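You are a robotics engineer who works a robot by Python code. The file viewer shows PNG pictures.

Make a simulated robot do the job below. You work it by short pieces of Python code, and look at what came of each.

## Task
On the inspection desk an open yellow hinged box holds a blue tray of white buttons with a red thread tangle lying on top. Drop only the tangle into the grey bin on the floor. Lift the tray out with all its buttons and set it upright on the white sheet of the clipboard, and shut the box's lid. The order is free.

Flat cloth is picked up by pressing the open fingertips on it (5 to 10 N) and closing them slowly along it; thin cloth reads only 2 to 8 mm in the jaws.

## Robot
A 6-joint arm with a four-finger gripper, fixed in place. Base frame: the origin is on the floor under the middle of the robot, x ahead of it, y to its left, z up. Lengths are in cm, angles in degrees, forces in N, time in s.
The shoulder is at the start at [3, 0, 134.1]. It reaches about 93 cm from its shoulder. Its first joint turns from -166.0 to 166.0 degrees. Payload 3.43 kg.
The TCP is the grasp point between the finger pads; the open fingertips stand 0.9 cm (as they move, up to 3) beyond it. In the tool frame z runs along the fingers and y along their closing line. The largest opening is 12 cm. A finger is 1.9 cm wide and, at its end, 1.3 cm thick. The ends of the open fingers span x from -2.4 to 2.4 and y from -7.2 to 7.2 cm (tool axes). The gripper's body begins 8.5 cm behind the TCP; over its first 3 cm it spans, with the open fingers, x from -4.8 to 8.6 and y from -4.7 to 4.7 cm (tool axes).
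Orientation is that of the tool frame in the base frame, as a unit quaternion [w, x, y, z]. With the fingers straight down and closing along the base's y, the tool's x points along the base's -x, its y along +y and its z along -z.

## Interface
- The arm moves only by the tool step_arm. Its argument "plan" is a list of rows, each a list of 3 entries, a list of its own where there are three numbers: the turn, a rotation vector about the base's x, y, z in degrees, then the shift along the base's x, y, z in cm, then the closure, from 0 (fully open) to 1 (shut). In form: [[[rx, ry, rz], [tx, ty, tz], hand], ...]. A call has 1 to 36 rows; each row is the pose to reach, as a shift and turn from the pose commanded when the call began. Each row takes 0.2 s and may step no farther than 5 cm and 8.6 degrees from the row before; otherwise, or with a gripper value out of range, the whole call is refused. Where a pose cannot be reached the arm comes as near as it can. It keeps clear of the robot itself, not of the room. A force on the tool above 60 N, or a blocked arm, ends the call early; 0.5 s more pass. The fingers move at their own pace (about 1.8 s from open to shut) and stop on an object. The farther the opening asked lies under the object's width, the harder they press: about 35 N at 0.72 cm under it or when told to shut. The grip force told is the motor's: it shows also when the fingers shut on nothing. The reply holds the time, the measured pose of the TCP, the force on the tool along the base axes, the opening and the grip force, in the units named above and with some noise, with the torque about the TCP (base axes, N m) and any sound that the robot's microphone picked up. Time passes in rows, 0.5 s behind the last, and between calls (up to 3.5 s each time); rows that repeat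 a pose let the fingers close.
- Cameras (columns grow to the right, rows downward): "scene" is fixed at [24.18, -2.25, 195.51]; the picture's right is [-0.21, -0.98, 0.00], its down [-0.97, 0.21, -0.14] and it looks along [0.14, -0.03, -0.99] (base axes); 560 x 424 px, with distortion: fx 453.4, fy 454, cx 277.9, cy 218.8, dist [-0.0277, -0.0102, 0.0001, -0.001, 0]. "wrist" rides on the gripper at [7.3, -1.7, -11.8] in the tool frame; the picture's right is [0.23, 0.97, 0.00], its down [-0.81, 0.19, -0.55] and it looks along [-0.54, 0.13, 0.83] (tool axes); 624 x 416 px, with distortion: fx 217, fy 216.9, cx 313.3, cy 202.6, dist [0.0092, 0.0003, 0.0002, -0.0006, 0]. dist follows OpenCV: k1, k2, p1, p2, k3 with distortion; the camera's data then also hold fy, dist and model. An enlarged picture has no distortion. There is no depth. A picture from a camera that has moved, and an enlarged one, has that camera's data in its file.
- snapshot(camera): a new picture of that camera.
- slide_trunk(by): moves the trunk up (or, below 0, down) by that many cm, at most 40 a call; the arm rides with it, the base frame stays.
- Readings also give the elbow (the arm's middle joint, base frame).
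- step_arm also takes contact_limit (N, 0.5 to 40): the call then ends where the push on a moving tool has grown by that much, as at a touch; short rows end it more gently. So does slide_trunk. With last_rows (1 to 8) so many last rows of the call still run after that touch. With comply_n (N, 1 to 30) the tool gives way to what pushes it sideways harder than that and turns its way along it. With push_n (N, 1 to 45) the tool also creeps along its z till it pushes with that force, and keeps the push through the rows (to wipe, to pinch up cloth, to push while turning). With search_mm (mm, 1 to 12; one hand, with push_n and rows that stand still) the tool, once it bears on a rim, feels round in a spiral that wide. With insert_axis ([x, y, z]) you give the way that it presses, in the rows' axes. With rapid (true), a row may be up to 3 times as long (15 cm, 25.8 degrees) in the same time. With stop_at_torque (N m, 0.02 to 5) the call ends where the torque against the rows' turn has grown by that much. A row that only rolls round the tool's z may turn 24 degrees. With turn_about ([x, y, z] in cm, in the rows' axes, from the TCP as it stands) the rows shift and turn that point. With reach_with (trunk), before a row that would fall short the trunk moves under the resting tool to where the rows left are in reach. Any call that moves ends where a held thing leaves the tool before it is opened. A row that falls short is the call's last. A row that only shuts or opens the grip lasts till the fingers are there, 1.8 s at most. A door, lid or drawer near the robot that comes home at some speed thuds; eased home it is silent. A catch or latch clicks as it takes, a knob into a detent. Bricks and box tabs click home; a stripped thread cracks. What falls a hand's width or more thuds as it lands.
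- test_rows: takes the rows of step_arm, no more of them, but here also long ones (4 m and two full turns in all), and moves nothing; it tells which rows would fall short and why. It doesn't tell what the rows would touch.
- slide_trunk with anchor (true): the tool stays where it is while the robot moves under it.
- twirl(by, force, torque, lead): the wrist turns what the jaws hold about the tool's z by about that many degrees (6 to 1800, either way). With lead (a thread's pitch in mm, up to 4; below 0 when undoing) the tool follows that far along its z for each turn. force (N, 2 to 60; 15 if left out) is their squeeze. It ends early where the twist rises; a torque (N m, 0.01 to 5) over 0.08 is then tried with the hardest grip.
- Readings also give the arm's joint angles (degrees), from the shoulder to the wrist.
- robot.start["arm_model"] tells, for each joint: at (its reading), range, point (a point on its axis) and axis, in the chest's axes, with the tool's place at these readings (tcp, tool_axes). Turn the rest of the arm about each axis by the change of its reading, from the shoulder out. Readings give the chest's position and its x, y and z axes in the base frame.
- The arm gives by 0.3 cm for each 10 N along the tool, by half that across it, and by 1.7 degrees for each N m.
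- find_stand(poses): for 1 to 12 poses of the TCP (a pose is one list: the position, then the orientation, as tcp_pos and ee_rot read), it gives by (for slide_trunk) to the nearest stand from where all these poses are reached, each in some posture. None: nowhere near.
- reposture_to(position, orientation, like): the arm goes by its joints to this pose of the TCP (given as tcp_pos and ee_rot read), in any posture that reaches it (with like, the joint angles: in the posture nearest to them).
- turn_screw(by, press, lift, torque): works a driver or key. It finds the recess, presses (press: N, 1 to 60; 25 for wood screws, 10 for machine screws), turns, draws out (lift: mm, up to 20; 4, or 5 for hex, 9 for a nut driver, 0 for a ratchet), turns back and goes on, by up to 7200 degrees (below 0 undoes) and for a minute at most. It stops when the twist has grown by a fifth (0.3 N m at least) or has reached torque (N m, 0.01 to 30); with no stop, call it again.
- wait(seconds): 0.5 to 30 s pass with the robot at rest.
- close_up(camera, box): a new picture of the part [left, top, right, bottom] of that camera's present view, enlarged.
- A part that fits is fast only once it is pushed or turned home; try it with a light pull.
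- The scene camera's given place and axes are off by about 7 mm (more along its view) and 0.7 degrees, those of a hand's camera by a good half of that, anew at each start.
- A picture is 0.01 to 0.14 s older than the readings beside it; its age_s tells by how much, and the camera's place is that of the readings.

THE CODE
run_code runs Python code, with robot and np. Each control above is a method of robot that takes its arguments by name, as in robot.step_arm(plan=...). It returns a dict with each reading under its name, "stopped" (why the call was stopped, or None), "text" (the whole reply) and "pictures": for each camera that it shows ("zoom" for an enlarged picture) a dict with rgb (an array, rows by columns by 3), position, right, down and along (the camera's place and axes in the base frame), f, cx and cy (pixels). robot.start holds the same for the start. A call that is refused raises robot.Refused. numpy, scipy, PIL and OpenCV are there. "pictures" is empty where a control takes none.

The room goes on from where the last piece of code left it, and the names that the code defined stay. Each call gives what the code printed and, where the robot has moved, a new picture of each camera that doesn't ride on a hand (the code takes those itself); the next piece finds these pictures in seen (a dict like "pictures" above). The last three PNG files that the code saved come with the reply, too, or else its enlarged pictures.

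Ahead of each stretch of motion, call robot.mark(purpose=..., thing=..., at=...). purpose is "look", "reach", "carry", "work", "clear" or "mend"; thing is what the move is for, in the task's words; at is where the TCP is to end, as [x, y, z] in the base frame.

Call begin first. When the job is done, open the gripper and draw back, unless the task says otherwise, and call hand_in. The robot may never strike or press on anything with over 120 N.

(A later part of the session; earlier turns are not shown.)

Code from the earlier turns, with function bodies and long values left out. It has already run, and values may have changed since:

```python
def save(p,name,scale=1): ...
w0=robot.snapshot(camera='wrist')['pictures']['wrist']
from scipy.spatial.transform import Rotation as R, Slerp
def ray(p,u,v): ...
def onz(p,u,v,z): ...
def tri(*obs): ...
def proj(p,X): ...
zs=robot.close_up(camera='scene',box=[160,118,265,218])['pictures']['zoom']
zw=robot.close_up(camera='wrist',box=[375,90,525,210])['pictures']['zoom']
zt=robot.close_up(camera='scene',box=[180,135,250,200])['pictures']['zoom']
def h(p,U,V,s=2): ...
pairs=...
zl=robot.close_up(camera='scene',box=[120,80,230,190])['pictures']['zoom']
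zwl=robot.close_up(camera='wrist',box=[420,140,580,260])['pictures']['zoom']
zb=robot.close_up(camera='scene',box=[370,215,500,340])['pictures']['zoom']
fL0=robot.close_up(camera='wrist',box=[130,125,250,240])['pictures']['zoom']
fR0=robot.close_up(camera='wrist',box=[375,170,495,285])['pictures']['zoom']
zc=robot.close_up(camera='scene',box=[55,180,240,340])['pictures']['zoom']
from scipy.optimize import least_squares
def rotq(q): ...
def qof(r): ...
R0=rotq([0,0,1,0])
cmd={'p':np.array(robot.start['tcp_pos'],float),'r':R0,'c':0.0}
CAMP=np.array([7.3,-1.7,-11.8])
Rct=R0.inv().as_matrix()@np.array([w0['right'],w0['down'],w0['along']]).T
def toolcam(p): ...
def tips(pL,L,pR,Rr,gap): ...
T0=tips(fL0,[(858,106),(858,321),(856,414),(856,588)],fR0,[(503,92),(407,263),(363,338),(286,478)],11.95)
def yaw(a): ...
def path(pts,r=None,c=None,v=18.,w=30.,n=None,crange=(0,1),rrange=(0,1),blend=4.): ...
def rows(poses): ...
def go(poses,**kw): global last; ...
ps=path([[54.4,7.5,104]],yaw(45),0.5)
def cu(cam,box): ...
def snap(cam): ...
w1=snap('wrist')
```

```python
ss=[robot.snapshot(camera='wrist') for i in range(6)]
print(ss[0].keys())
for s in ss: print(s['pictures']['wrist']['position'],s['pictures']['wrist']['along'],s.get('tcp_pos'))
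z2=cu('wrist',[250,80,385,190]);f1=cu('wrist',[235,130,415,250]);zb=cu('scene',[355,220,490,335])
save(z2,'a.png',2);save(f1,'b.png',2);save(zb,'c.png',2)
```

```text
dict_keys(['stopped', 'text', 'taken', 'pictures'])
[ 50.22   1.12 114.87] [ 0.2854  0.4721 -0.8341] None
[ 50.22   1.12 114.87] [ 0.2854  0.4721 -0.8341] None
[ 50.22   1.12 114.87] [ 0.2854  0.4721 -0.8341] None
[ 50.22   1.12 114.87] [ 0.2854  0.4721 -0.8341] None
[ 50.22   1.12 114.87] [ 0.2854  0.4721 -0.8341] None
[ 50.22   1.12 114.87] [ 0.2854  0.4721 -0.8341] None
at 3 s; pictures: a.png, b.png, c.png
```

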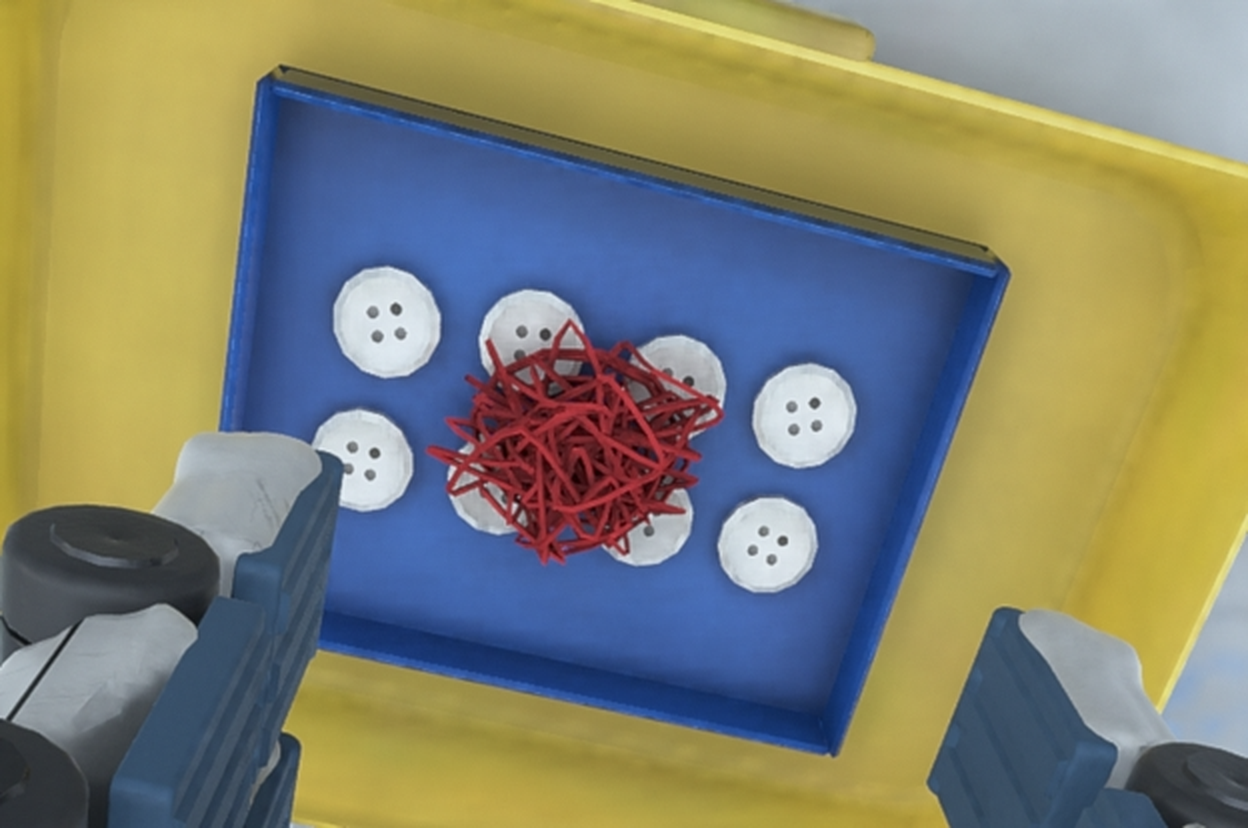

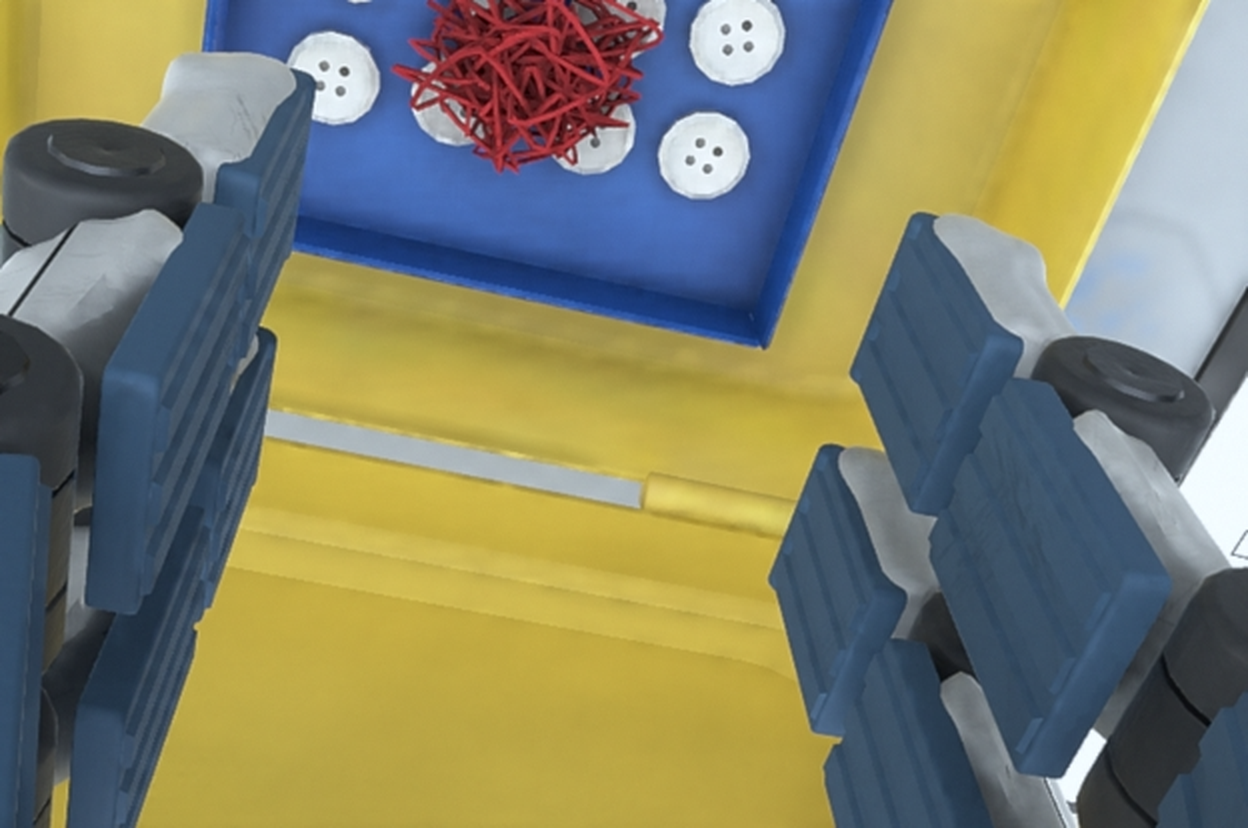

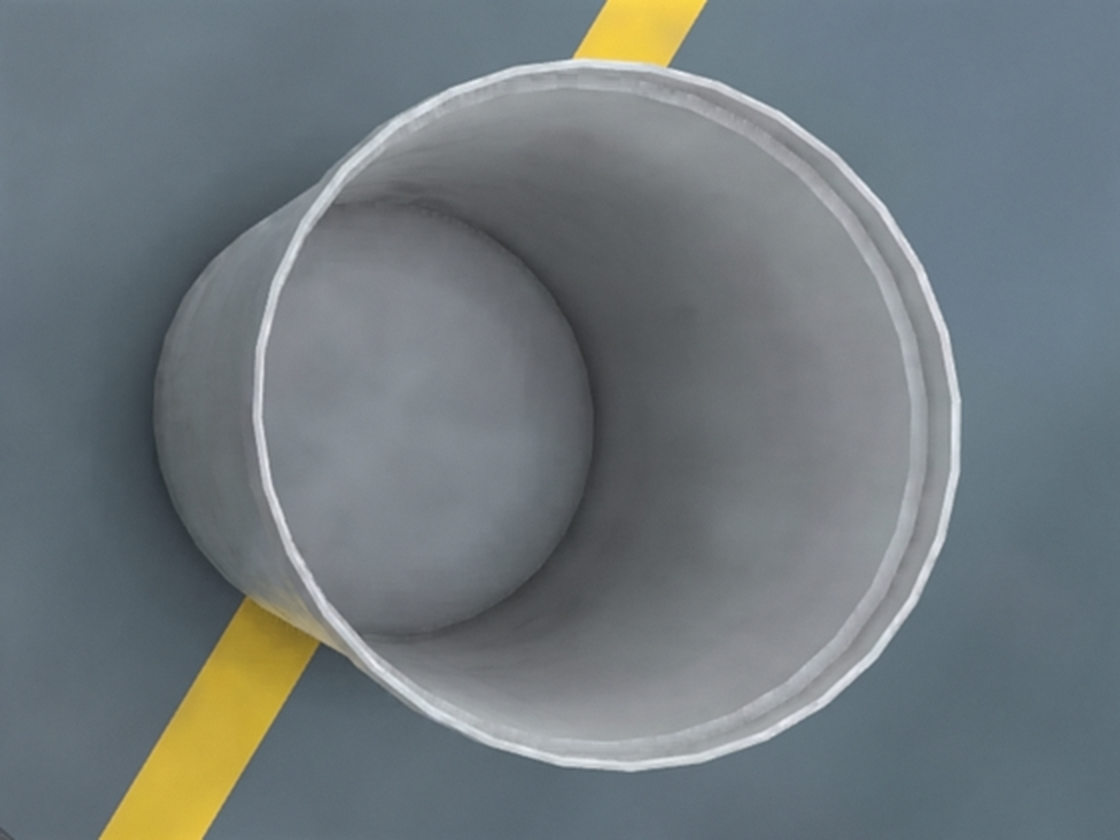

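```python
p2={'B':(262,81),'C':(1008,272),'D':(834,755),'b1':(361,460.5),'b2':(386.5,322.5),'b7':(767.5,545),'b8':(804,416),'tangle':(572,445)}
for k,c in p2.items():
    a,b=pairs[k]; print(k,*tri(h(zw,*b),h(z2,*c)),*tri(h(zs,*a),h(zw,*b),h(z2,*c)))
print(tri(h(zw,775,580),h(f1,645,492)))
T1=tips(f1,[(314,78),(277,338)],f1,[(912,215),(821,447)],5.95)
print(onz(*h(zb,376,420),0),np.linalg.norm(onz(*h(zb,155,410),0)-onz(*h(zb,596,425),0)))
for z in (25,30,35,40): print(z,onz(*h(zb,607,415),z))
for z in (45,50,55,60,65,70):
    print(z,robot.find_stand(poses=[[14.3,-57,z]+qof(yaw(-45))])['text'])
```

```text
B [55.9   1.16 87.48] [0.01, 0.01] [55.7   0.86 87.96] [0.38, 0.08, 0.31]
C [47.6   9.32 88.03] [0.07, 0.07] [47.47  8.82 88.66] [0.45, 0.16, 0.35]
D [53.75 15.39 88.17] [0.09, 0.09] [53.49 14.79 88.95] [0.27, 0.19, 0.19]
b1 [58.33  6.74 86.73] [0.09, 0.09] [57.97  6.24 87.65] [0.29, 0.18, 0.31]
b2 [56.6   5.08 86.74] [0.08, 0.08] [56.32  4.66 87.51] [0.33, 0.16, 0.31]
b7 [53.   11.72 86.86] [0.07, 0.07] [52.77 11.14 87.72] [0.29, 0.16, 0.26]
b8 [51.39 10.   86.93] [0.07, 0.07] [51.21  9.51 87.67] [0.32, 0.15, 0.27]
tangle [54.88  8.21 87.55] [0.05, 0.05] [54.65  7.86 88.1 ] [0.29, 0.15, 0.22]
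(array([56.95, 15.98, 90.16]), [0.08, 0.08])
[ 2.47 -2.78  2.08] [2.48 3.17 2.09]
[-0.34 -2.75  2.11] [-0.3   3.2   2.13]
[ 15.37489114 -52.96554337   0.        ] 26.022957303054806
25 [ 14.2750559  -58.18020676  25.        ]
30 [ 14.56550644 -56.54012093  30.        ]
35 [ 14.85595697 -54.90003511  35.        ]
40 [ 15.14640751 -53.25994929  40.        ]
45 by: None
50 by: None
55 by: None
60 by: None
65 by: -20.0
70 by: -20.0
at 3 s; pictures: scene
```

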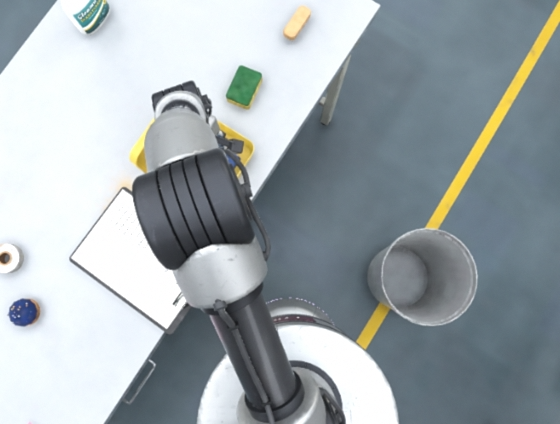

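```python
z3=cu('wrist',[440,30,624,160]);z4=cu('wrist',[390,150,560,275]);z5=cu('wrist',[205,45,425,200])
save(z3,'a.png',2);save(z4,'b.png',2);save(z5,'c.png',2)
```

```text
at 3 s; pictures: a.png, b.png, c.png
```

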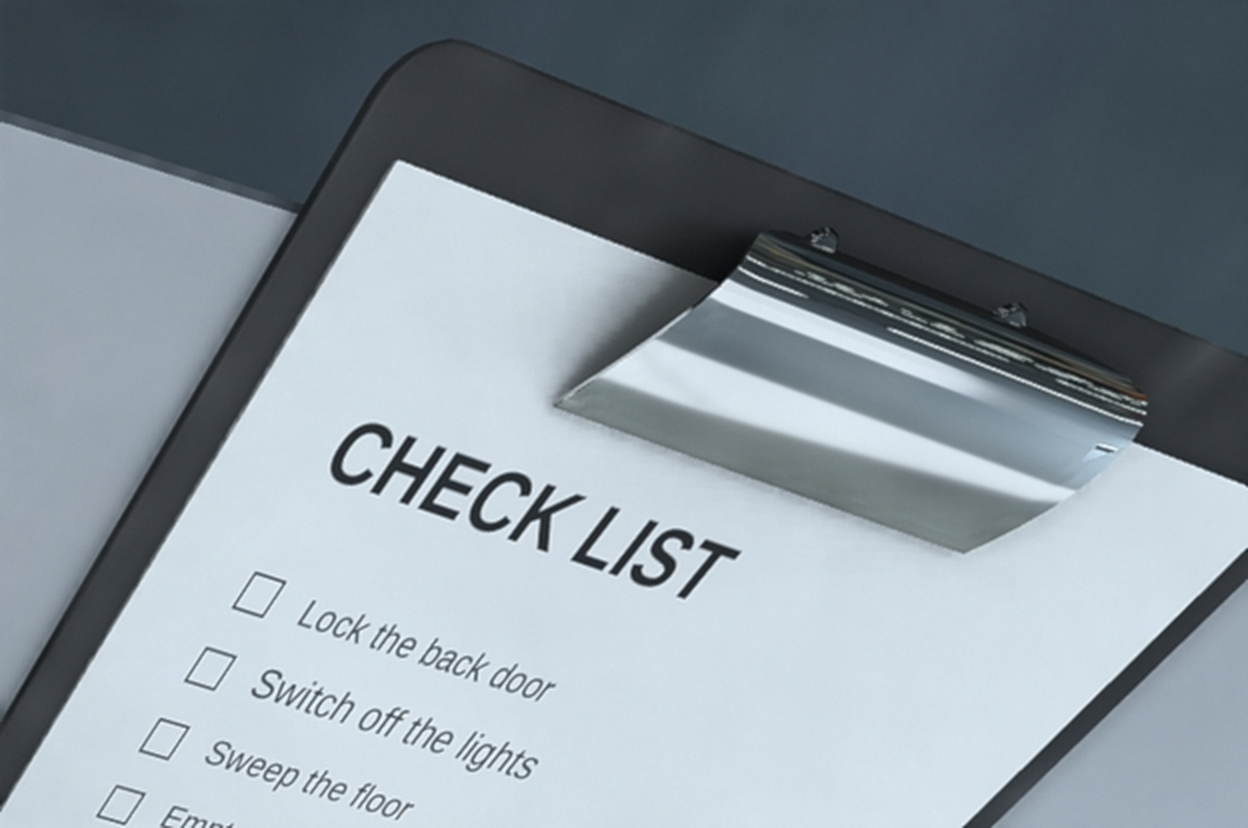

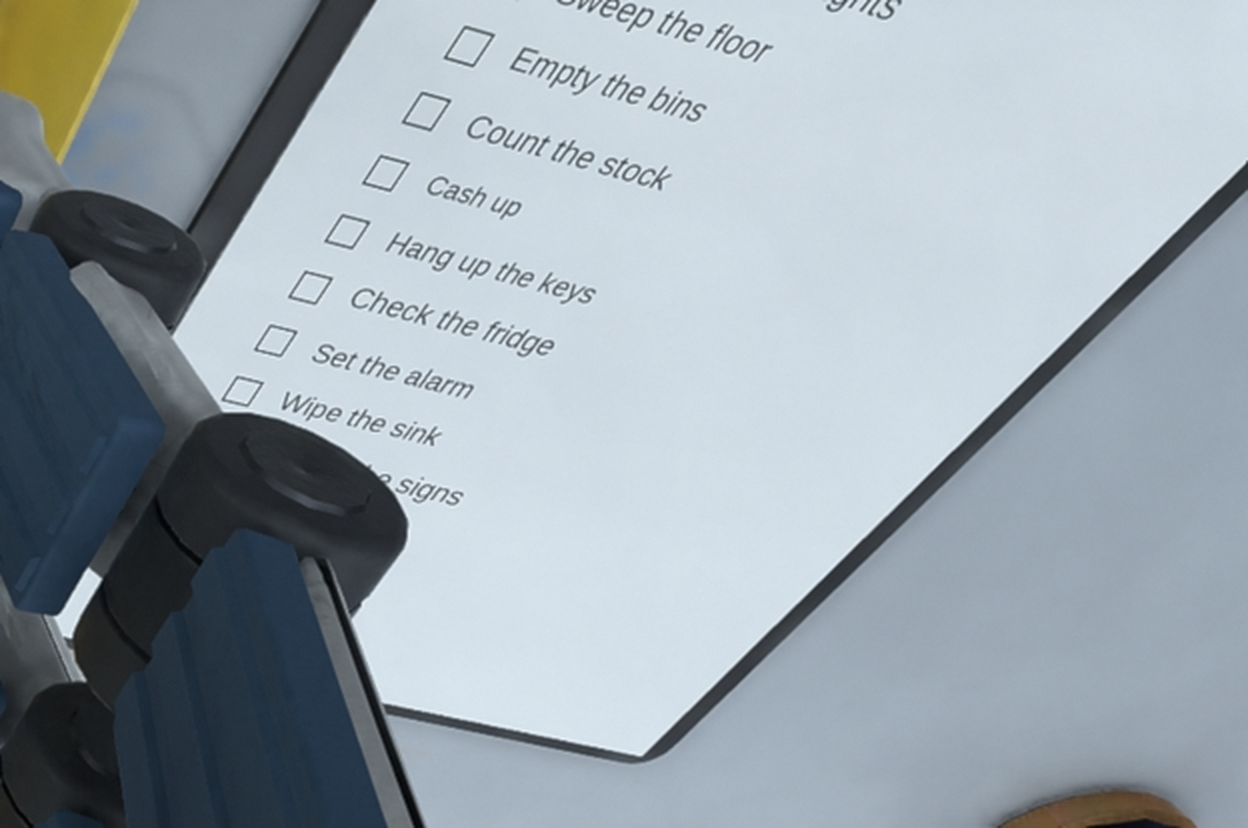

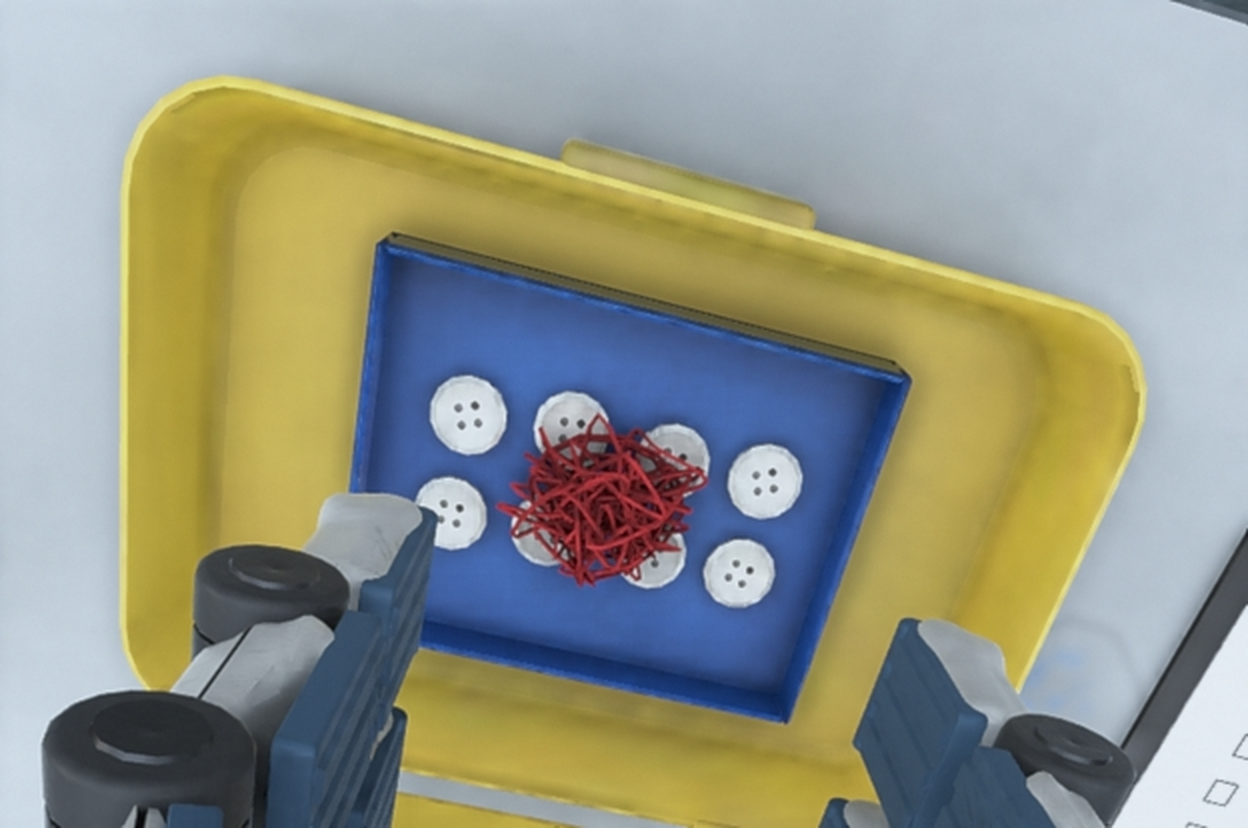

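```python
OBS=[]
def add(st,p,d,sig=1.5):
    for k,(U,V) in d.items(): OBS.append((st,p,(U+.5)/2-.5,(V+.5)/2-.5,k,sig/2))
for k in ['b1','b2','b7','b8']:
    add('S',zs,{k:pairs[k][0]},1);add(0,zw,{k:pairs[k][1]},1);add(1,z2,{k:p2[k]},1)
for k in 'ABCD':
    add('S',zs,{k:pairs[k][0]},3);add(0,zw,{k:pairs[k][1]},3)
    if k in p2: add(1,z2,{k:p2[k]},3)
add('S',zc,{'sBL':(434,49),'sTL':(932,405),'sBR':(160,409),'sTR':(664,778),'s14':(444,121),'s13':(469,139),'s12':(495,158),'s10':(547,194),'s7':(625,250),'s4':(703,306),'s1':(783,363)})
add(0,zwl,{'sBL':(816,219),'s14':(902,119),'s13':(903,78),'s12':(903,36)})
add(0,w0,{'s1':(1084,123),'sTL':(1049,52)})
add(1,z3,{'sTL':(398,160),'s1':(259,594),'s4':(121,805)})
add(1,z4,{'s4':(469,46),'s7':(347,232),'s10':(242,391),'sBR':(642,756)})
TIPOBS=[(fL0,(858,106),0,-1,11.95),(fL0,(858,321),1,-1,11.95),(fL0,(856,414),2,-1,11.95),(fL0,(856,588),3,-1,11.95),
(fR0,(503,92),0,1,11.95),(fR0,(407,263),1,1,11.95),(fR0,(363,338),2,1,11.95),(fR0,(286,478),3,1,11.95)]
def Rc(p): return np.array([p['right'],p['down'],p['along']]).T
def corr(p,x,n=None):
    q=dict(p);M=Rc(p);q['position']=p['position']+M@x[:3];M=M@R.from_rotvec(x[3:6],degrees=True).as_matrix()
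    if n is not None: q['position']=q['position']+n[:3];M=R.from_rotvec(n[3:],degrees=True).as_matrix()@M
    q['right'],q['down'],q['along']=M.T;return q
def BA():
    global XW,XS,XN,PT
    names=sorted({o[4] for o in OBS});sts=sorted({o[0] for o in OBS if o[0]!='S'})
    P0=[]
    for k in names:
        o=[o for o in OBS if o[4]==k][-1];P0.append(onz(o[1],o[2],o[3],87))
    x0=np.r_[np.zeros(12+6*len(sts)),np.ravel(P0)]
    def un(x): return x[:6],x[6:12],dict(zip(sts,x[12:12+6*len(sts)].reshape(-1,6))),dict(zip(names,x[12+6*len(sts):].reshape(-1,3)))
    def f(x):
        xw,xs,xn,P=un(x);r=[xw/np.array([.3,.3,.45,.35,.35,.35]),xs/np.array([.6,.6,1.,.6,.6,.6])]
        for n in xn.values(): r.append(n/np.array([.05,.05,.05,.05,.05,.05]))
        for st,p,u,v,k,s in OBS:
            q=corr(p,xs) if st=='S' else corr(p,xw,xn[st]);r.append((proj(q,P[k])-[u,v])/s)
        for grp,s in (([k for k in names if k[0]=='s'],.02),([k for k in names if k[0]=='b'],.01),(list('ABCD'),.03)):
            z=np.array([P[k][2] for k in grp]);r.append((z-z.mean())/s)
        for p,(U,V),i,sg,g in TIPOBS:
            r.append((proj(corr(toolcam(p),xw),[[2.33,.46,-.46,-2.33][i],sg*g/2,.85])-[U/2-.25,V/2-.25])/10)
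        return np.concatenate(r)
    s=least_squares(f,x0);XW,XS,XN,PT=un(s.x);sd=un(np.sqrt(np.diag(np.linalg.inv(s.jac.T@s.jac))))
    print('cost',s.cost,len(s.fun)-len(x0));print(XW.round(2),sd[0].round(2),XS.round(2));print({k:v.round(2) for k,v in XN.items()})
    for k in names: print(k,PT[k].round(2),sd[3][k].round(2))
    for a,b in ('AB','BC','CD','DA',('sBL','sTL'),('sBL','sBR')): d=PT[a]-PT[b];print(a,b,np.linalg.norm(d).round(2),np.degrees(np.arctan2(d[1],d[0])).round(1))
BA()
```

```text
cost 8.323294526208516 72
[-0.24 -0.23  0.43  0.05  0.02 -0.01] [0.07 0.07 0.14 0.15 0.15 0.17] [-0.16  0.09 -0.7   0.04 -0.17  0.04]
{0: array([-0.  ,  0.01,  0.  ,  0.  ,  0.01,  0.01]), 1: array([ 0.  , -0.01, -0.  ,  0.  , -0.  , -0.01])}
A [62.26  7.29 87.07] [0.14 0.14 0.23]
B [56.06  1.03 87.07] [0.11 0.1  0.23]
C [47.71  9.35 87.08] [0.1  0.12 0.23]
D [53.96 15.61 87.08] [0.11 0.15 0.23]
b1 [58.51  6.66 86.03] [0.11 0.11 0.21]
b2 [56.78  4.99 86.03] [0.11 0.11 0.21]
b7 [53.18 11.74 86.03] [0.1  0.12 0.21]
b8 [51.56 10.03 86.03] [0.1  0.11 0.21]
s1 [36.52 17.77 85.45] [0.11 0.14 0.23]
s10 [46.71 27.25 85.45] [0.12 0.18 0.23]
s12 [48.98 29.37 85.45] [0.13 0.19 0.23]
s13 [50.12 30.44 85.45] [0.13 0.2  0.23]
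s14 [51.25 31.46 85.45] [0.13 0.2  0.23]
s4 [39.92 20.94 85.45] [0.11 0.15 0.23]
s7 [43.32 24.11 85.45] [0.11 0.17 0.23]
sBL [54.83 31.41 85.45] [0.14 0.21 0.23]
sBR [40.53 46.69 85.45] [0.18 0.29 0.23]
sTL [33.16 11.3  85.45] [0.12 0.12 0.23]
sTR [18.98 26.55 85.45] [0.19 0.21 0.23]
A B 8.81 45.2
B C 11.78 -44.9
C D 8.85 -134.9
D A 11.75 134.9
sBL sTL 29.56 42.9
sBL sBR 20.94 -46.9
at 3 s; pictures: none, as the robot has not moved
```

```python
def W(p): return corr(p,XW)
def S(p): return corr(p,XS)
O=np.mean([PT[k] for k in 'ABCD'],0);O[2]=0
ang=np.radians(-44.9);U_=np.array([np.cos(ang),np.sin(ang),0]);V_=np.array([-np.sin(ang),np.cos(ang),0]);Z_=np.array([0,0,1.])
def loc(X): d=np.array(X)-O;return np.array([d@U_,d@V_,d[2]]).round(2)
def wor(u,v,z): return O+U_*u+V_*v+Z_*z
print(O)
for k in ['b1','b2','b7','b8','A','B','C','D']: print(k,loc(PT[k]))
for k in ['hinge_in','hinge_out','latch1','latch2']:
    X,e=tri(h(S(zs),*pairs[k][0]),h(W(zw),*pairs[k][1]));print(k,loc(X),e)
X,e=tri(h(S(zs),558,423),h(W(zw),540,427),h(W(z2),572,445));print('tangle',loc(X),e)
X,e=tri(h(S(zl),362,418),h(W(zwl),790,630),h(W(w1),642,631));print('lid tab end',loc(X),e)
zr=89.3
for nm,a in dict(front1=(400,118),front2=(950,262),left1=(122,300),left2=(121,600),right1=(1120,478),right2=(1050,630),back=(600,800)).items(): print('rim',nm,loc(onz(*h(W(z5),*a),zr)))
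for nm,a in dict(front1=(860,350),front2=(640,690),left=(750,110),right=(330,700),back=(350,280)).items(): print('rimS',nm,loc(onz(*h(S(zs),*a),zr)))
for nm,a in dict(left=(228,300),right=(1010,470),front=(620,215),back=(600,722),trayBbot=(392,233),trayCbot=(895,361)).items(): print('floor',nm,loc(onz(*h(W(z5),*a),85.4)))
print('Cbot',loc(tri(h(W(z2),988,247),h(W(zw),697,184))[0]),'Bbot',loc(tri(h(W(z2),279,66),h(W(zw),298,392))[0]),'Din',loc(tri(h(W(z2),820,715),h(W(zw),753,436))[0]))
for a in [(455,440),(700,450),(585,350),(560,550)]: print(loc(onz(*h(W(z2),*a),86.7)))
```

```text
[54.99518614  8.31930452  0.        ]
b1 [ 3.66  1.31 86.03]
b2 [ 3.61 -1.1  86.03]
b7 [-3.71  1.14 86.03]
b8 [-3.65 -1.21 86.03]
A [ 5.87  4.4  87.07]
B [ 5.89 -4.41 87.07]
C [-5.89 -4.42 87.08]
D [-5.88  4.44 87.08]
hinge_in [-3.91  7.   89.36] [0.01, 0.01]
hinge_out [-7.84  6.87 89.52] [0.05, 0.05]
latch1 [ 2.45 -6.96 89.25] [0.04, 0.04]
latch2 [-2.47 -6.89 89.09] [0.12, 0.12]
tangle [7.000e-02 1.100e-01 8.644e+01] [0.06, 0.04, 0.09]
lid tab end [ -3.46  11.2  103.1 ] [0.02, 0.06, 0.07]
rim front1 [ 5.47 -6.83 89.3 ]
rim front2 [-5.24 -6.94 89.3 ]
rim left1 [10.4  -2.53 89.3 ]
rim left2 [10.39  3.87 89.3 ]
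rim right1 [-10.4   -3.87  89.3 ]
rim right2 [-10.45  -0.3   89.3 ]
rim back [-1.37  6.55 89.3 ]
rimS front1 [ 6.16 -6.79 89.3 ]
rimS front2 [-5.6  -7.01 89.3 ]
rimS left [10.44 -0.12 89.3 ]
rimS right [-10.64   0.27  89.3 ]
rimS back [-0.12  6.8  89.3 ]
floor left [ 9.37 -2.18 85.4 ]
floor right [-9.58 -2.73 85.4 ]
floor front [ 1.08 -5.91 85.4 ]
floor back [-1.31  6.39 85.4 ]
floor trayBbot [ 5.91 -4.4  85.4 ]
floor trayCbot [-5.91 -4.46 85.4 ]
Cbot [-5.76 -4.53 85.98] Bbot [ 5.87 -4.44 85.67] Din [-5.66  4.17 86.03]
[ 2.11  0.37 86.7 ]
[-1.98 -0.42 86.7 ]
[ 0.31 -1.59 86.7 ]
[-5.00e-02  1.85e+00  8.67e+01]
at 3 s; pictures: none, as the robot has not moved
```

```python
def onx(p,U,V,x):
    o,d=ray(*h(corr(toolcam(p),XW),U,V));return (o+d*(x-o[0])/d[0]).round(2)
print('open L: k1 c',onx(fL0,472,192,2.4),'outer',onx(fL0,329,212,2.2),'inner',onx(fL0,619,222,2.2),'tip outer',onx(fL0,662,85,2.3),'pad end',onx(fL0,703,222,2.35),onx(fL0,858,106,2.35))
print('open R: k1 c',onx(fR0,838,308,2.4),'outer',onx(fR0,936,368,2.2),'tip outer',onx(fR0,658,142,2.3),onx(fR0,503,92,2.35))
print('half L: k1 c',onx(f1,106,150,2.4),'outer',onx(f1,6,160,2.2),'inner',onx(f1,203,182,2.2),'tip outer',onx(f1,172,62,2.3),onx(f1,314,78,2.35))
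print('half R: k1 c',onx(f1,1138,376,2.4),'outer',onx(f1,1214,410,2.2),'tip outer',onx(f1,1042,255,2.3),onx(f1,912,215,2.35))
print('k2 open',onx(w0,208,381,2.5),onx(w0,140,400,2.3),'half',onx(w1,452,366,2.5),onx(w1,414,372,2.3),'pivot',onx(w1,405,634,2.9),onx(w1,950,698,2.9))
```

```text
open L: k1 c [ 2.4  -7.33 -2.06] outer [ 2.2  -8.04 -2.31] inner [ 2.2  -6.66 -1.66] tip outer [ 2.3  -7.31  0.47] pad end [ 2.35 -6.11 -1.71] [ 2.35 -5.98  0.79]
open R: k1 c [ 2.4   7.49 -1.95] outer [ 2.2   8.29 -2.18] tip outer [2.3  7.46 0.66] [2.35 6.03 0.89]
half L: k1 c [ 2.4  -4.27 -0.15] outer [ 2.2  -4.99 -0.29] inner [ 2.2  -3.55  0.11] tip outer [ 2.3  -4.28  2.38] [ 2.35 -3.01  2.68]
half R: k1 c [ 2.4   4.4  -0.12] outer [ 2.2   5.24 -0.02] tip outer [2.3  4.36 2.55] [2.35 2.99 2.7 ]
k2 open [ 2.5 -7.3 -5.6] [ 2.3  -7.9  -6.04] half [ 2.5  -4.32 -3.84] [ 2.3  -4.97 -4.  ] pivot [ 2.9  -2.99 -9.14] [ 2.9   2.68 -9.11]
at 3 s; pictures: none, as the robot has not moved
```

```python
cmd['p']=cmd['p']+np.array([-0.15,0.05,0.05])
def tcp_of(p): M=Rc(p)@Rct.T;return p['position']-M@CAMP
tg=wor(0.07,0.1,93)
robot.mark(purpose='reach',thing='red thread tangle',at=list(map(float,tg)))
go(path([tg],c=1-5.4/12,v=12))
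w2=snap('wrist');print(tcp_of(w2),loc(tcp_of(w2)))
c=proj(W(w2),wor(0,0,86.5));print(c)
z6=cu('wrist',[c[0]-95,c[1]-70,c[0]+95,c[1]+60]);z7=cu('wrist',[c[0]-52,c[1]-34,c[0]+52,c[1]+34])
save(w2,'a.png',2);save(z6,'b.png',2);save(z7,'c.png',2)
```

```text
clock: 4.6
tcp_pos: [55.21, 8.46, 92.97]
ee_rot: [-0.001, -0.383, 0.924, 0.0]
wrist_force: [-0.5, 0.8, -0.4]
torque: [-0.06, 0.01, 0.02]
finger_gap: 5.54
finger_force: 0.1
joint angles: [-9.1, 66.8, 0.0, 84.5, 0.0, 28.8, -35.9]
elbow: [36.44, 5.5, 144.77]
joints allow a turn about the tool's z of: [210.0, -130.0]
trunk travel left (down, up): [-25.2, 18.8]
chest position: [-0.02, 0.09, 134.16]
chest axes: [[1.0, 0.0, 0.0], [0.0, 1.0, 0.0], [0.0, 0.0, 1.0]]
[55.00979846  8.28730505 92.9925308 ] [ 3.000e-02 -1.000e-02  9.299e+01]
[316.07363467 161.42054903]
at 5 s; pictures: scene, a.png, b.png, c.png
```

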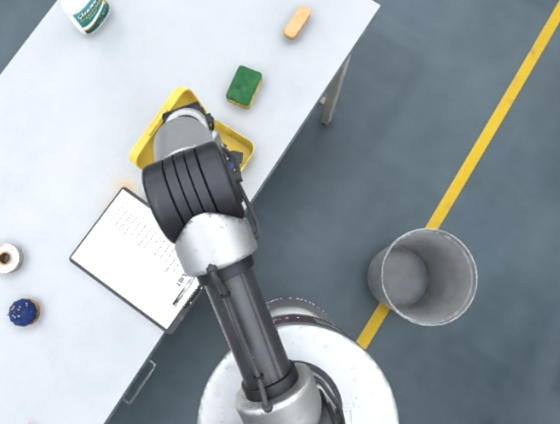

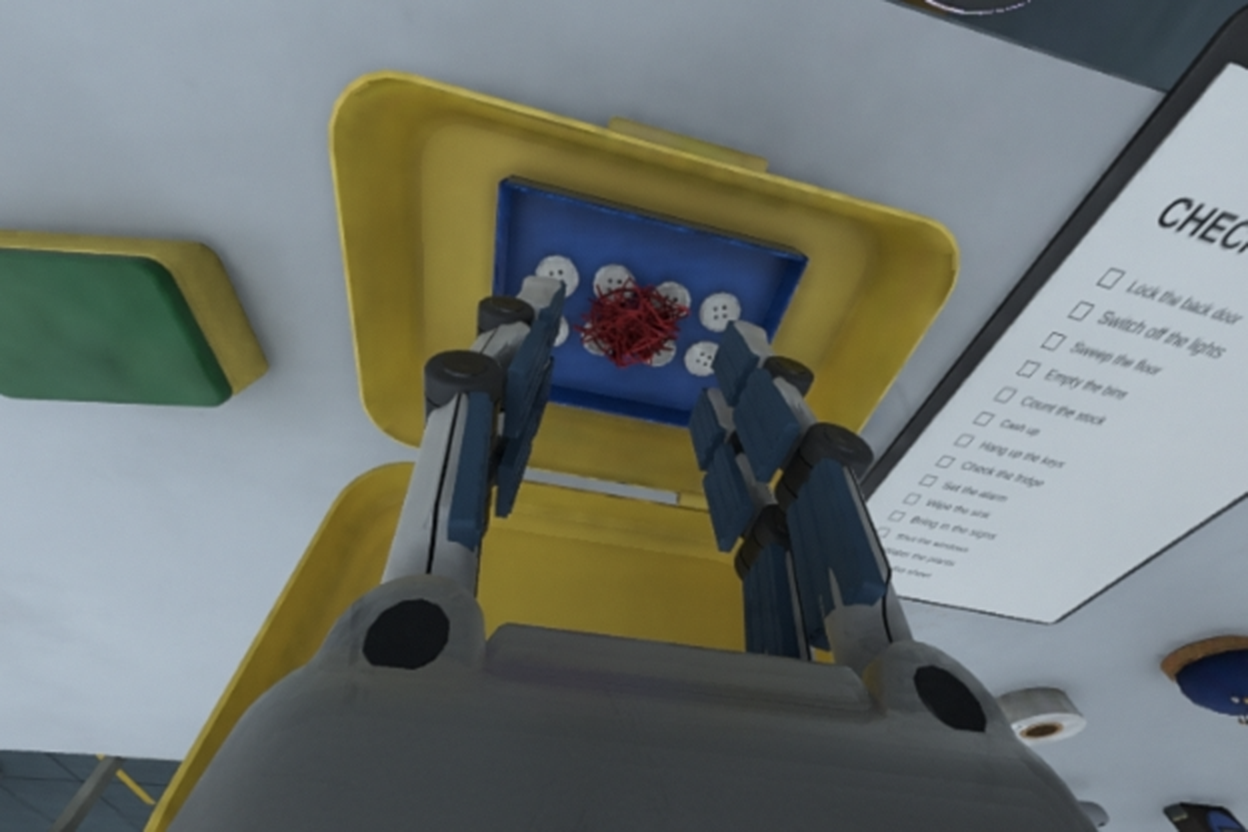

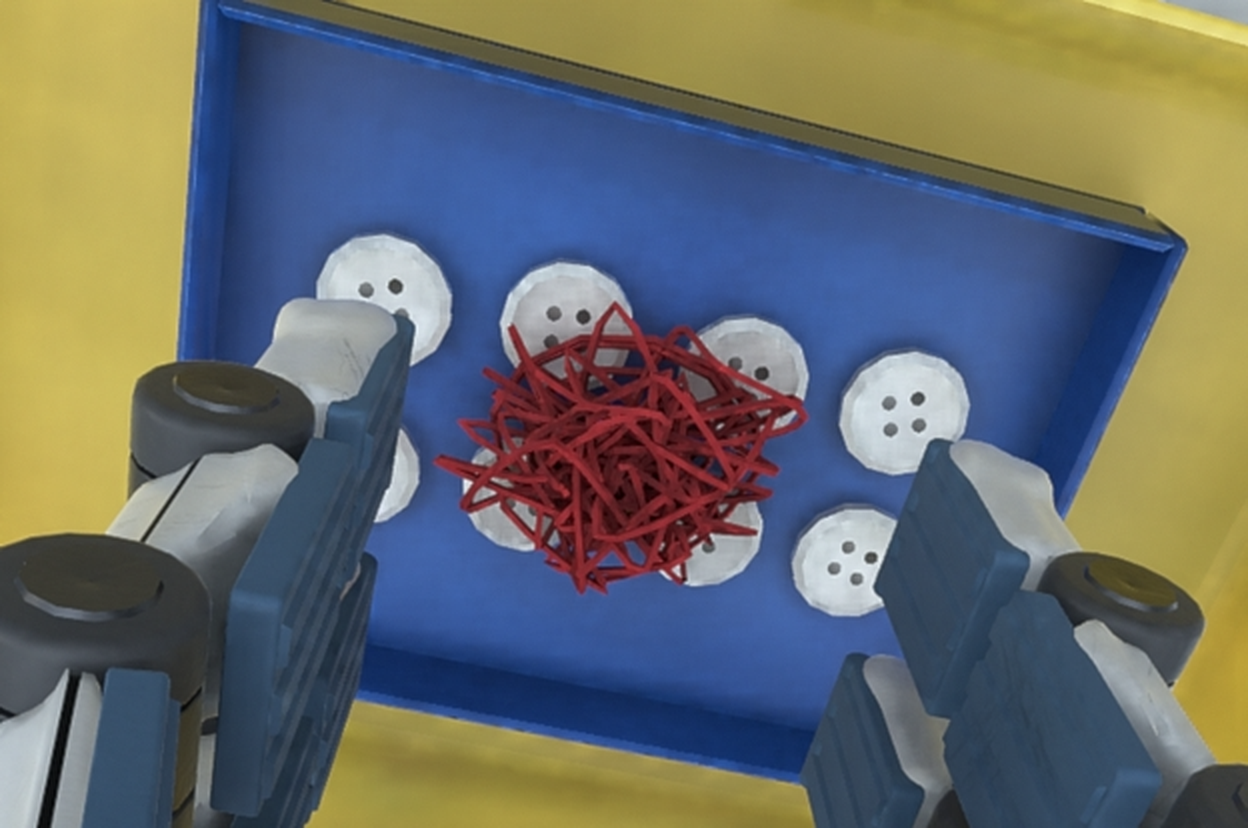

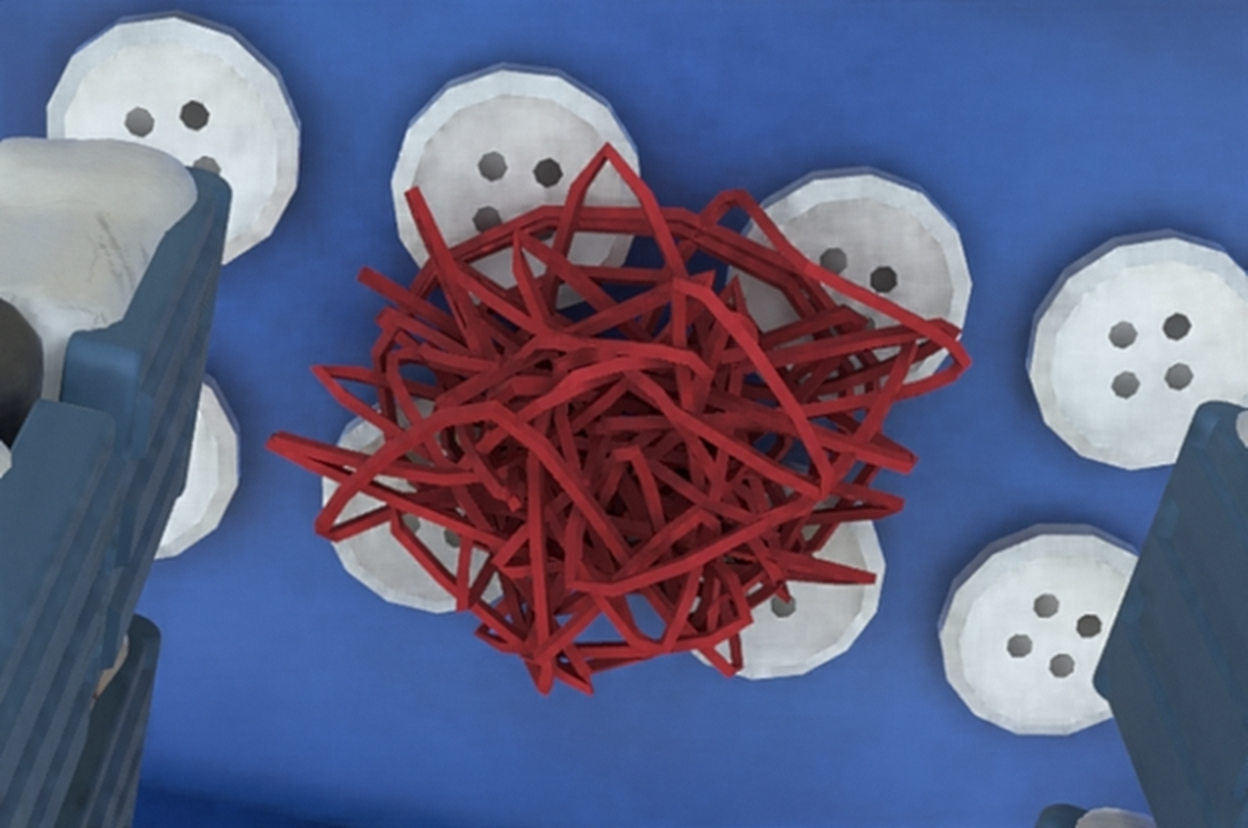

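```python
add(2,z7,{'b8':(1151,355.5),'b7':(1053.5,635.5),'b2':(173,143)},2)
add(2,z6,{'C':(1187,243)},3)
add(2,w2,{'s1':(1111,279),'s4':(1029,369),'s7':(964,440.5),'s10':(912,499),'sBR':(1054,621),'sTL':(1229,64),'B':(500,181)},1.2)
BA()
# tangle strand points: zt (scene), z2, z7, zw
for nm,o in dict(spike=[(S(zt),575,306),(W(z2),430,451),(W(z7),270,443),(W(zw),469,485)],
  right=[(S(zt),517,553),(W(z2),720,414),(W(z7),967,362),(W(zw),608,360)],
  top=[(S(zt),630,457),(W(z2),571,323),(W(z7),608,147)],
  end=[(S(zt),638,389),(W(z2),489,341),(W(z7),411,190)],
  mid=[(S(zt),500,482),(W(z2),660,459),(W(z7),824,491)]).items():
    X,e=tri(*[h(*a) for a in o]);print(nm,loc(X),e)
# visual hull of the red mask
def redmask(p):
    a=p['rgb'].astype(int);m=((a[...,0]>a[...,1]*1.8)&(a[...,0]>a[...,2]*1.3)).astype(np.uint8)
    return m
for p in (S(zt),W(zw),W(z2),W(z7)):
    m=redmask(p);ys,xs=np.nonzero(m);print(xs.mean(),ys.mean())
obs=[]
for p in (S(zt),W(zw),W(z2),W(z7)):
    ys,xs=np.nonzero(redmask(p));obs.append((p,xs.mean(),ys.mean()))
X,e=tri(*obs);print(loc(X),e)
print(onx(z6,414,320,2.35),onx(z6,932,440,2.35),onx(z6,875,588,.46),onx(z6,847,654,-.46))
```

```text
cost 15.399321346993595 94
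[-0.26 -0.22  0.44  0.08  0.06 -0.  ] [0.07 0.07 0.13 0.13 0.13 0.17] [-0.18  0.05 -1.   -0.02 -0.15  0.02]
{0: array([-0.  ,  0.01,  0.  , -0.  ,  0.01,  0.01]), 1: array([-0.  ,  0.02, -0.02,  0.02, -0.01, -0.01]), 2: array([ 0.01, -0.03,  0.01, -0.02,  0.01,  0.  ])}
A [62.25  7.33 87.05] [0.12 0.13 0.19]
B [56.07  1.06 87.05] [0.09 0.09 0.19]
C [47.67  9.4  87.06] [0.08 0.1  0.19]
D [53.94 15.66 87.06] [0.1  0.12 0.19]
b1 [58.52  6.72 85.95] [0.09 0.1  0.17]
b2 [56.77  5.04 85.95] [0.09 0.09 0.17]
b7 [53.17 11.82 85.95] [0.08 0.1  0.17]
b8 [51.54 10.1  85.95] [0.08 0.09 0.17]
s1 [36.46 17.88 85.34] [0.09 0.11 0.18]
s10 [46.68 27.39 85.34] [0.1  0.14 0.18]
s12 [48.96 29.51 85.34] [0.11 0.15 0.18]
s13 [50.1  30.58 85.34] [0.11 0.15 0.18]
s14 [51.24 31.61 85.34] [0.12 0.16 0.18]
s4 [39.86 21.05 85.34] [0.09 0.12 0.18]
s7 [43.28 24.22 85.34] [0.1  0.13 0.18]
sBL [54.82 31.55 85.34] [0.12 0.16 0.18]
sBR [40.44 46.88 85.34] [0.15 0.22 0.18]
sTL [33.09 11.38 85.34] [0.1  0.1  0.18]
sTR [18.85 26.68 85.34] [0.16 0.18 0.18]
A B 8.81 45.4
B C 11.84 -44.8
C D 8.86 -135.1
D A 11.77 134.9
sBL sTL 29.65 42.9
sBL sBR 21.02 -46.8
spike [ 2.48  0.59 86.85] [0.04, 0.0, 0.02, 0.03]
right [-2.16 -1.14 86.82] [0.07, 0.04, 0.07, 0.03]
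top [ 0.6  -1.93 86.57] [0.0, 0.01, 0.01]
end [ 1.85 -1.24 86.28] [0.01, 0.03, 0.02]
mid [-1.28 -0.41 87.82] [0.04, 0.07, 0.07]
261.77424600827914 214.75887049083383
270.41722846441945 213.35880149812735
288.8532920394586 222.92635925671024
311.519171384457 214.013381369017
[-1.000e-02  1.000e-01  8.647e+01] [0.05, 0.04, 0.06, 0.01]
[ 2.35 -2.82  2.78] [2.35 2.82 2.77] [0.46 2.85 2.84] [-0.46  2.83  2.83]
at 5 s; pictures: none, as the robot has not moved
```

```python
O=np.mean([PT[k] for k in 'ABCD'],0);O[2]=0
tg=cmd['p'].copy();tg[2]=89.17
robot.mark(purpose='reach',thing='red thread tangle',at=list(map(float,tg)))
go(path([tg],v=4),contact_limit=4)
if not last['stopped']:
    go([(cmd['p'],cmd['r'],1-g/12) for g in (4.8,4.2,3.7,3.3,2.9,2.5,2.5)])
w3=snap('wrist');print(loc(tcp_of(w3)))
z8=cu('wrist',[235,110,415,240]);save(w3,'a.png',2);save(z8,'b.png',2)
```

```text
clock: 6.8
tcp_pos: [55.17, 8.42, 89.17]
ee_rot: [-0.001, -0.383, 0.924, 0.0]
wrist_force: [-0.5, -1.1, -0.2]
torque: [0.0, 0.01, -0.03]
finger_gap: 5.54
finger_force: 0.1
joint angles: [-9.1, 72.3, 0.0, 80.8, 0.0, 27.0, -35.9]
elbow: [37.41, 5.17, 141.52]
joints allow a turn about the tool's z of: [210.0, -130.0]
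trunk travel left (down, up): [-25.2, 18.8]
chest position: [-0.02, 0.1, 134.16]
chest axes: [[1.0, 0.0, 0.0], [0.0, 1.0, -0.0001], [0.0, 0.0001, 1.0]]
clock: 9.6
tcp_pos: [55.17, 8.42, 89.2]
ee_rot: [-0.001, -0.383, 0.924, 0.0]
wrist_force: [-0.3, -0.1, -0.2]
mean force: [0.01, -0.11, 0.14]
torque: [0.0, 0.0, 0.01]
finger_gap: 2.76
finger_force: 10.2
joint angles: [-9.1, 72.2, 0.0, 80.8, 0.0, 27.0, -35.9]
elbow: [37.41, 5.17, 141.52]
joints allow a turn about the tool's z of: [210.0, -130.0]
trunk travel left (down, up): [-25.2, 18.8]
chest position: [-0.02, 0.09, 134.16]
chest axes: [[1.0, 0.0, 0.0], [0.0, 1.0, 0.0], [0.0, 0.0, 1.0]]
[ 0.09  0.1  89.18]
at 10 s; pictures: scene, a.png, b.png
```

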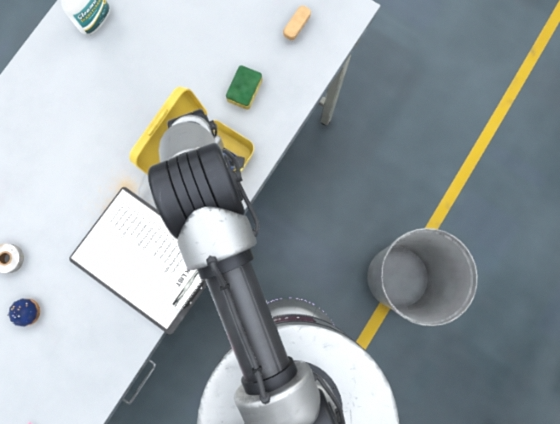

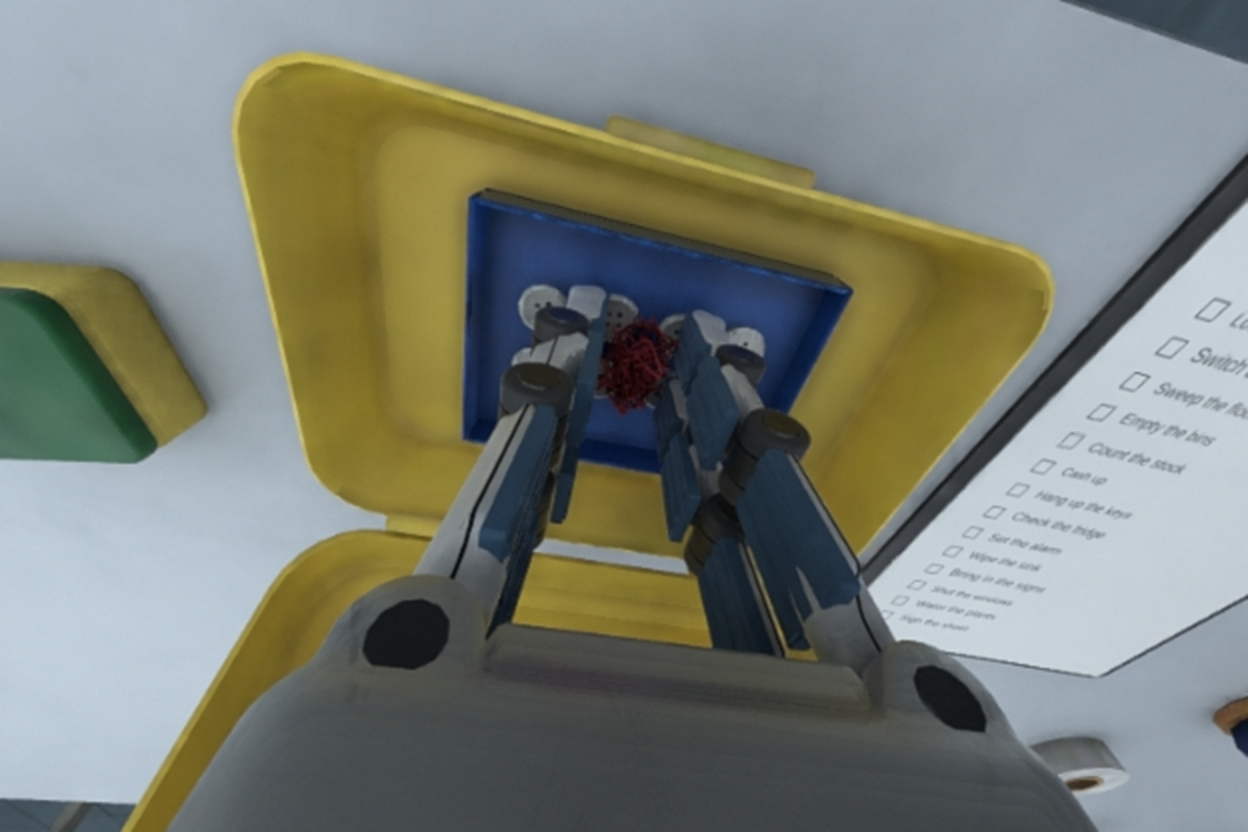

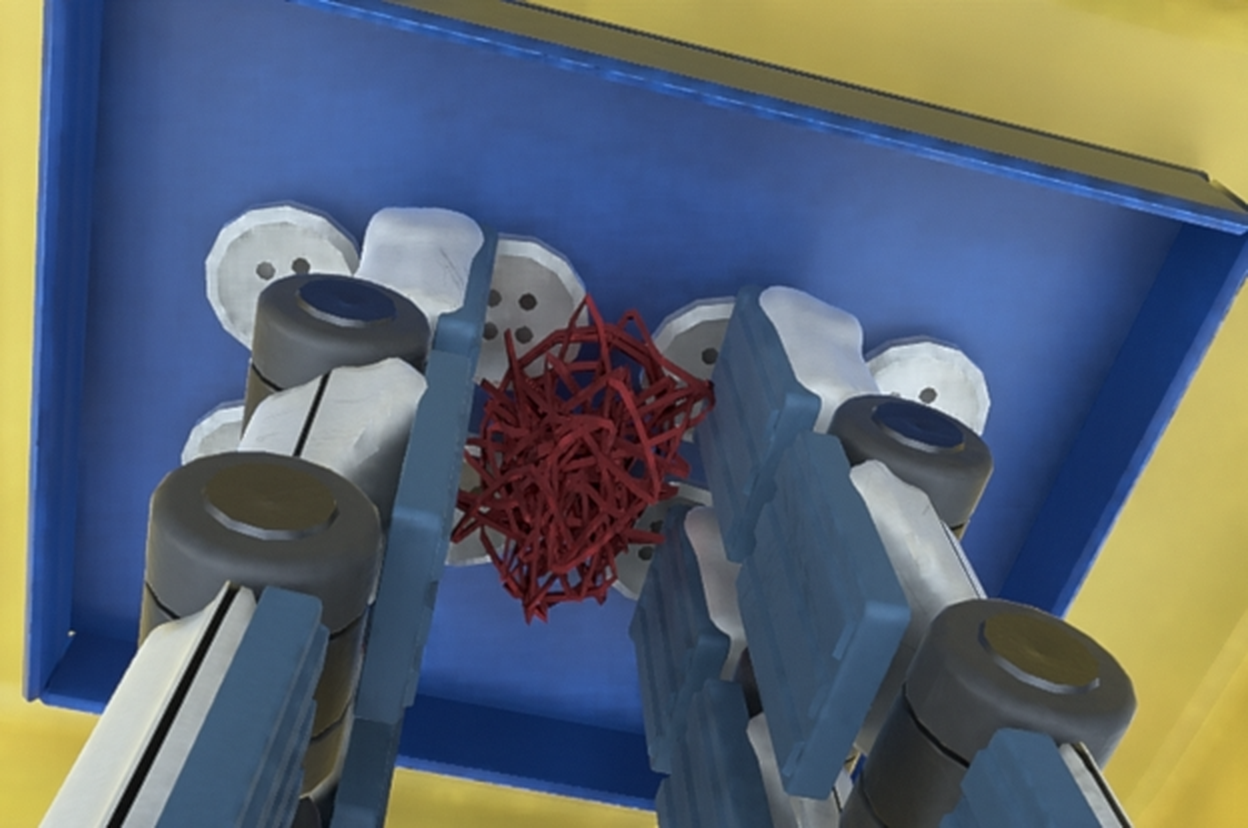

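```python
z9=cu('wrist',[290,45,440,160]);z10=cu('wrist',[130,190,280,300]);save(z9,'a.png',2);save(z10,'b.png',2)
print(onx(z8,497,235,2.35),onx(z8,742,287,2.35))
BIN=np.array([15.3,-53.])
for z in (84,80,76,72):
  for tilt in (0,15,30):
    rad=np.r_[BIN-[3,0],0];rad/=np.linalg.norm(rad)
    r=R.from_rotvec(np.cross(rad,Z_)*tilt,degrees=True)*yaw(-40)
    print(z,tilt,r.apply([0,0,1]).round(2),robot.test_rows(plan=rows([(np.array([55,8,100]),cmd['r'],cmd['c']),(np.array([45,-30,98]),yaw(0),cmd['c']),(np.r_[BIN,z],r,cmd['c'])]))['text'][:150])
```

```text
[ 2.35 -1.35  2.68] [2.35 1.33 2.82]
84 0 [ 0.  0. -1.] every row is in reach
84 15 [ 0.06 -0.25 -0.97] every row is in reach
84 30 [ 0.11 -0.49 -0.87] would fall short: row 3 (row 3: joint 4 at its end (1 is at the shoulder); short by 11.3 cm and 14.0 degrees; another posture of the arm reaches the l
80 0 [ 0.  0. -1.] every row is in reach
80 15 [ 0.06 -0.25 -0.97] every row is in reach
80 30 [ 0.11 -0.49 -0.87] would fall short: row 3 (row 3: joint 4 at its end (1 is at the shoulder); short by 11.8 cm and 14.0 degrees; another posture of the arm reaches the l
76 0 [ 0.  0. -1.] every row is in reach
76 15 [ 0.06 -0.25 -0.97] every row is in reach
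76 30 [ 0.11 -0.49 -0.87] would fall short: row 3 (row 3: joint 4 at its end (1 is at the shoulder); short by 13.5 cm and 15.0 degrees; another posture of the arm reaches the l
72 0 [ 0.  0. -1.] every row is in reach
72 15 [ 0.06 -0.25 -0.97] every row is in reach
72 30 [ 0.11 -0.49 -0.87] would fall short: row 3 (row 3: joint 4 at its end (1 is at the shoulder); short by 13.9 cm and 15.0 degrees; another posture of the arm reaches the l
at 10 s; pictures: scene, a.png, b.png
```

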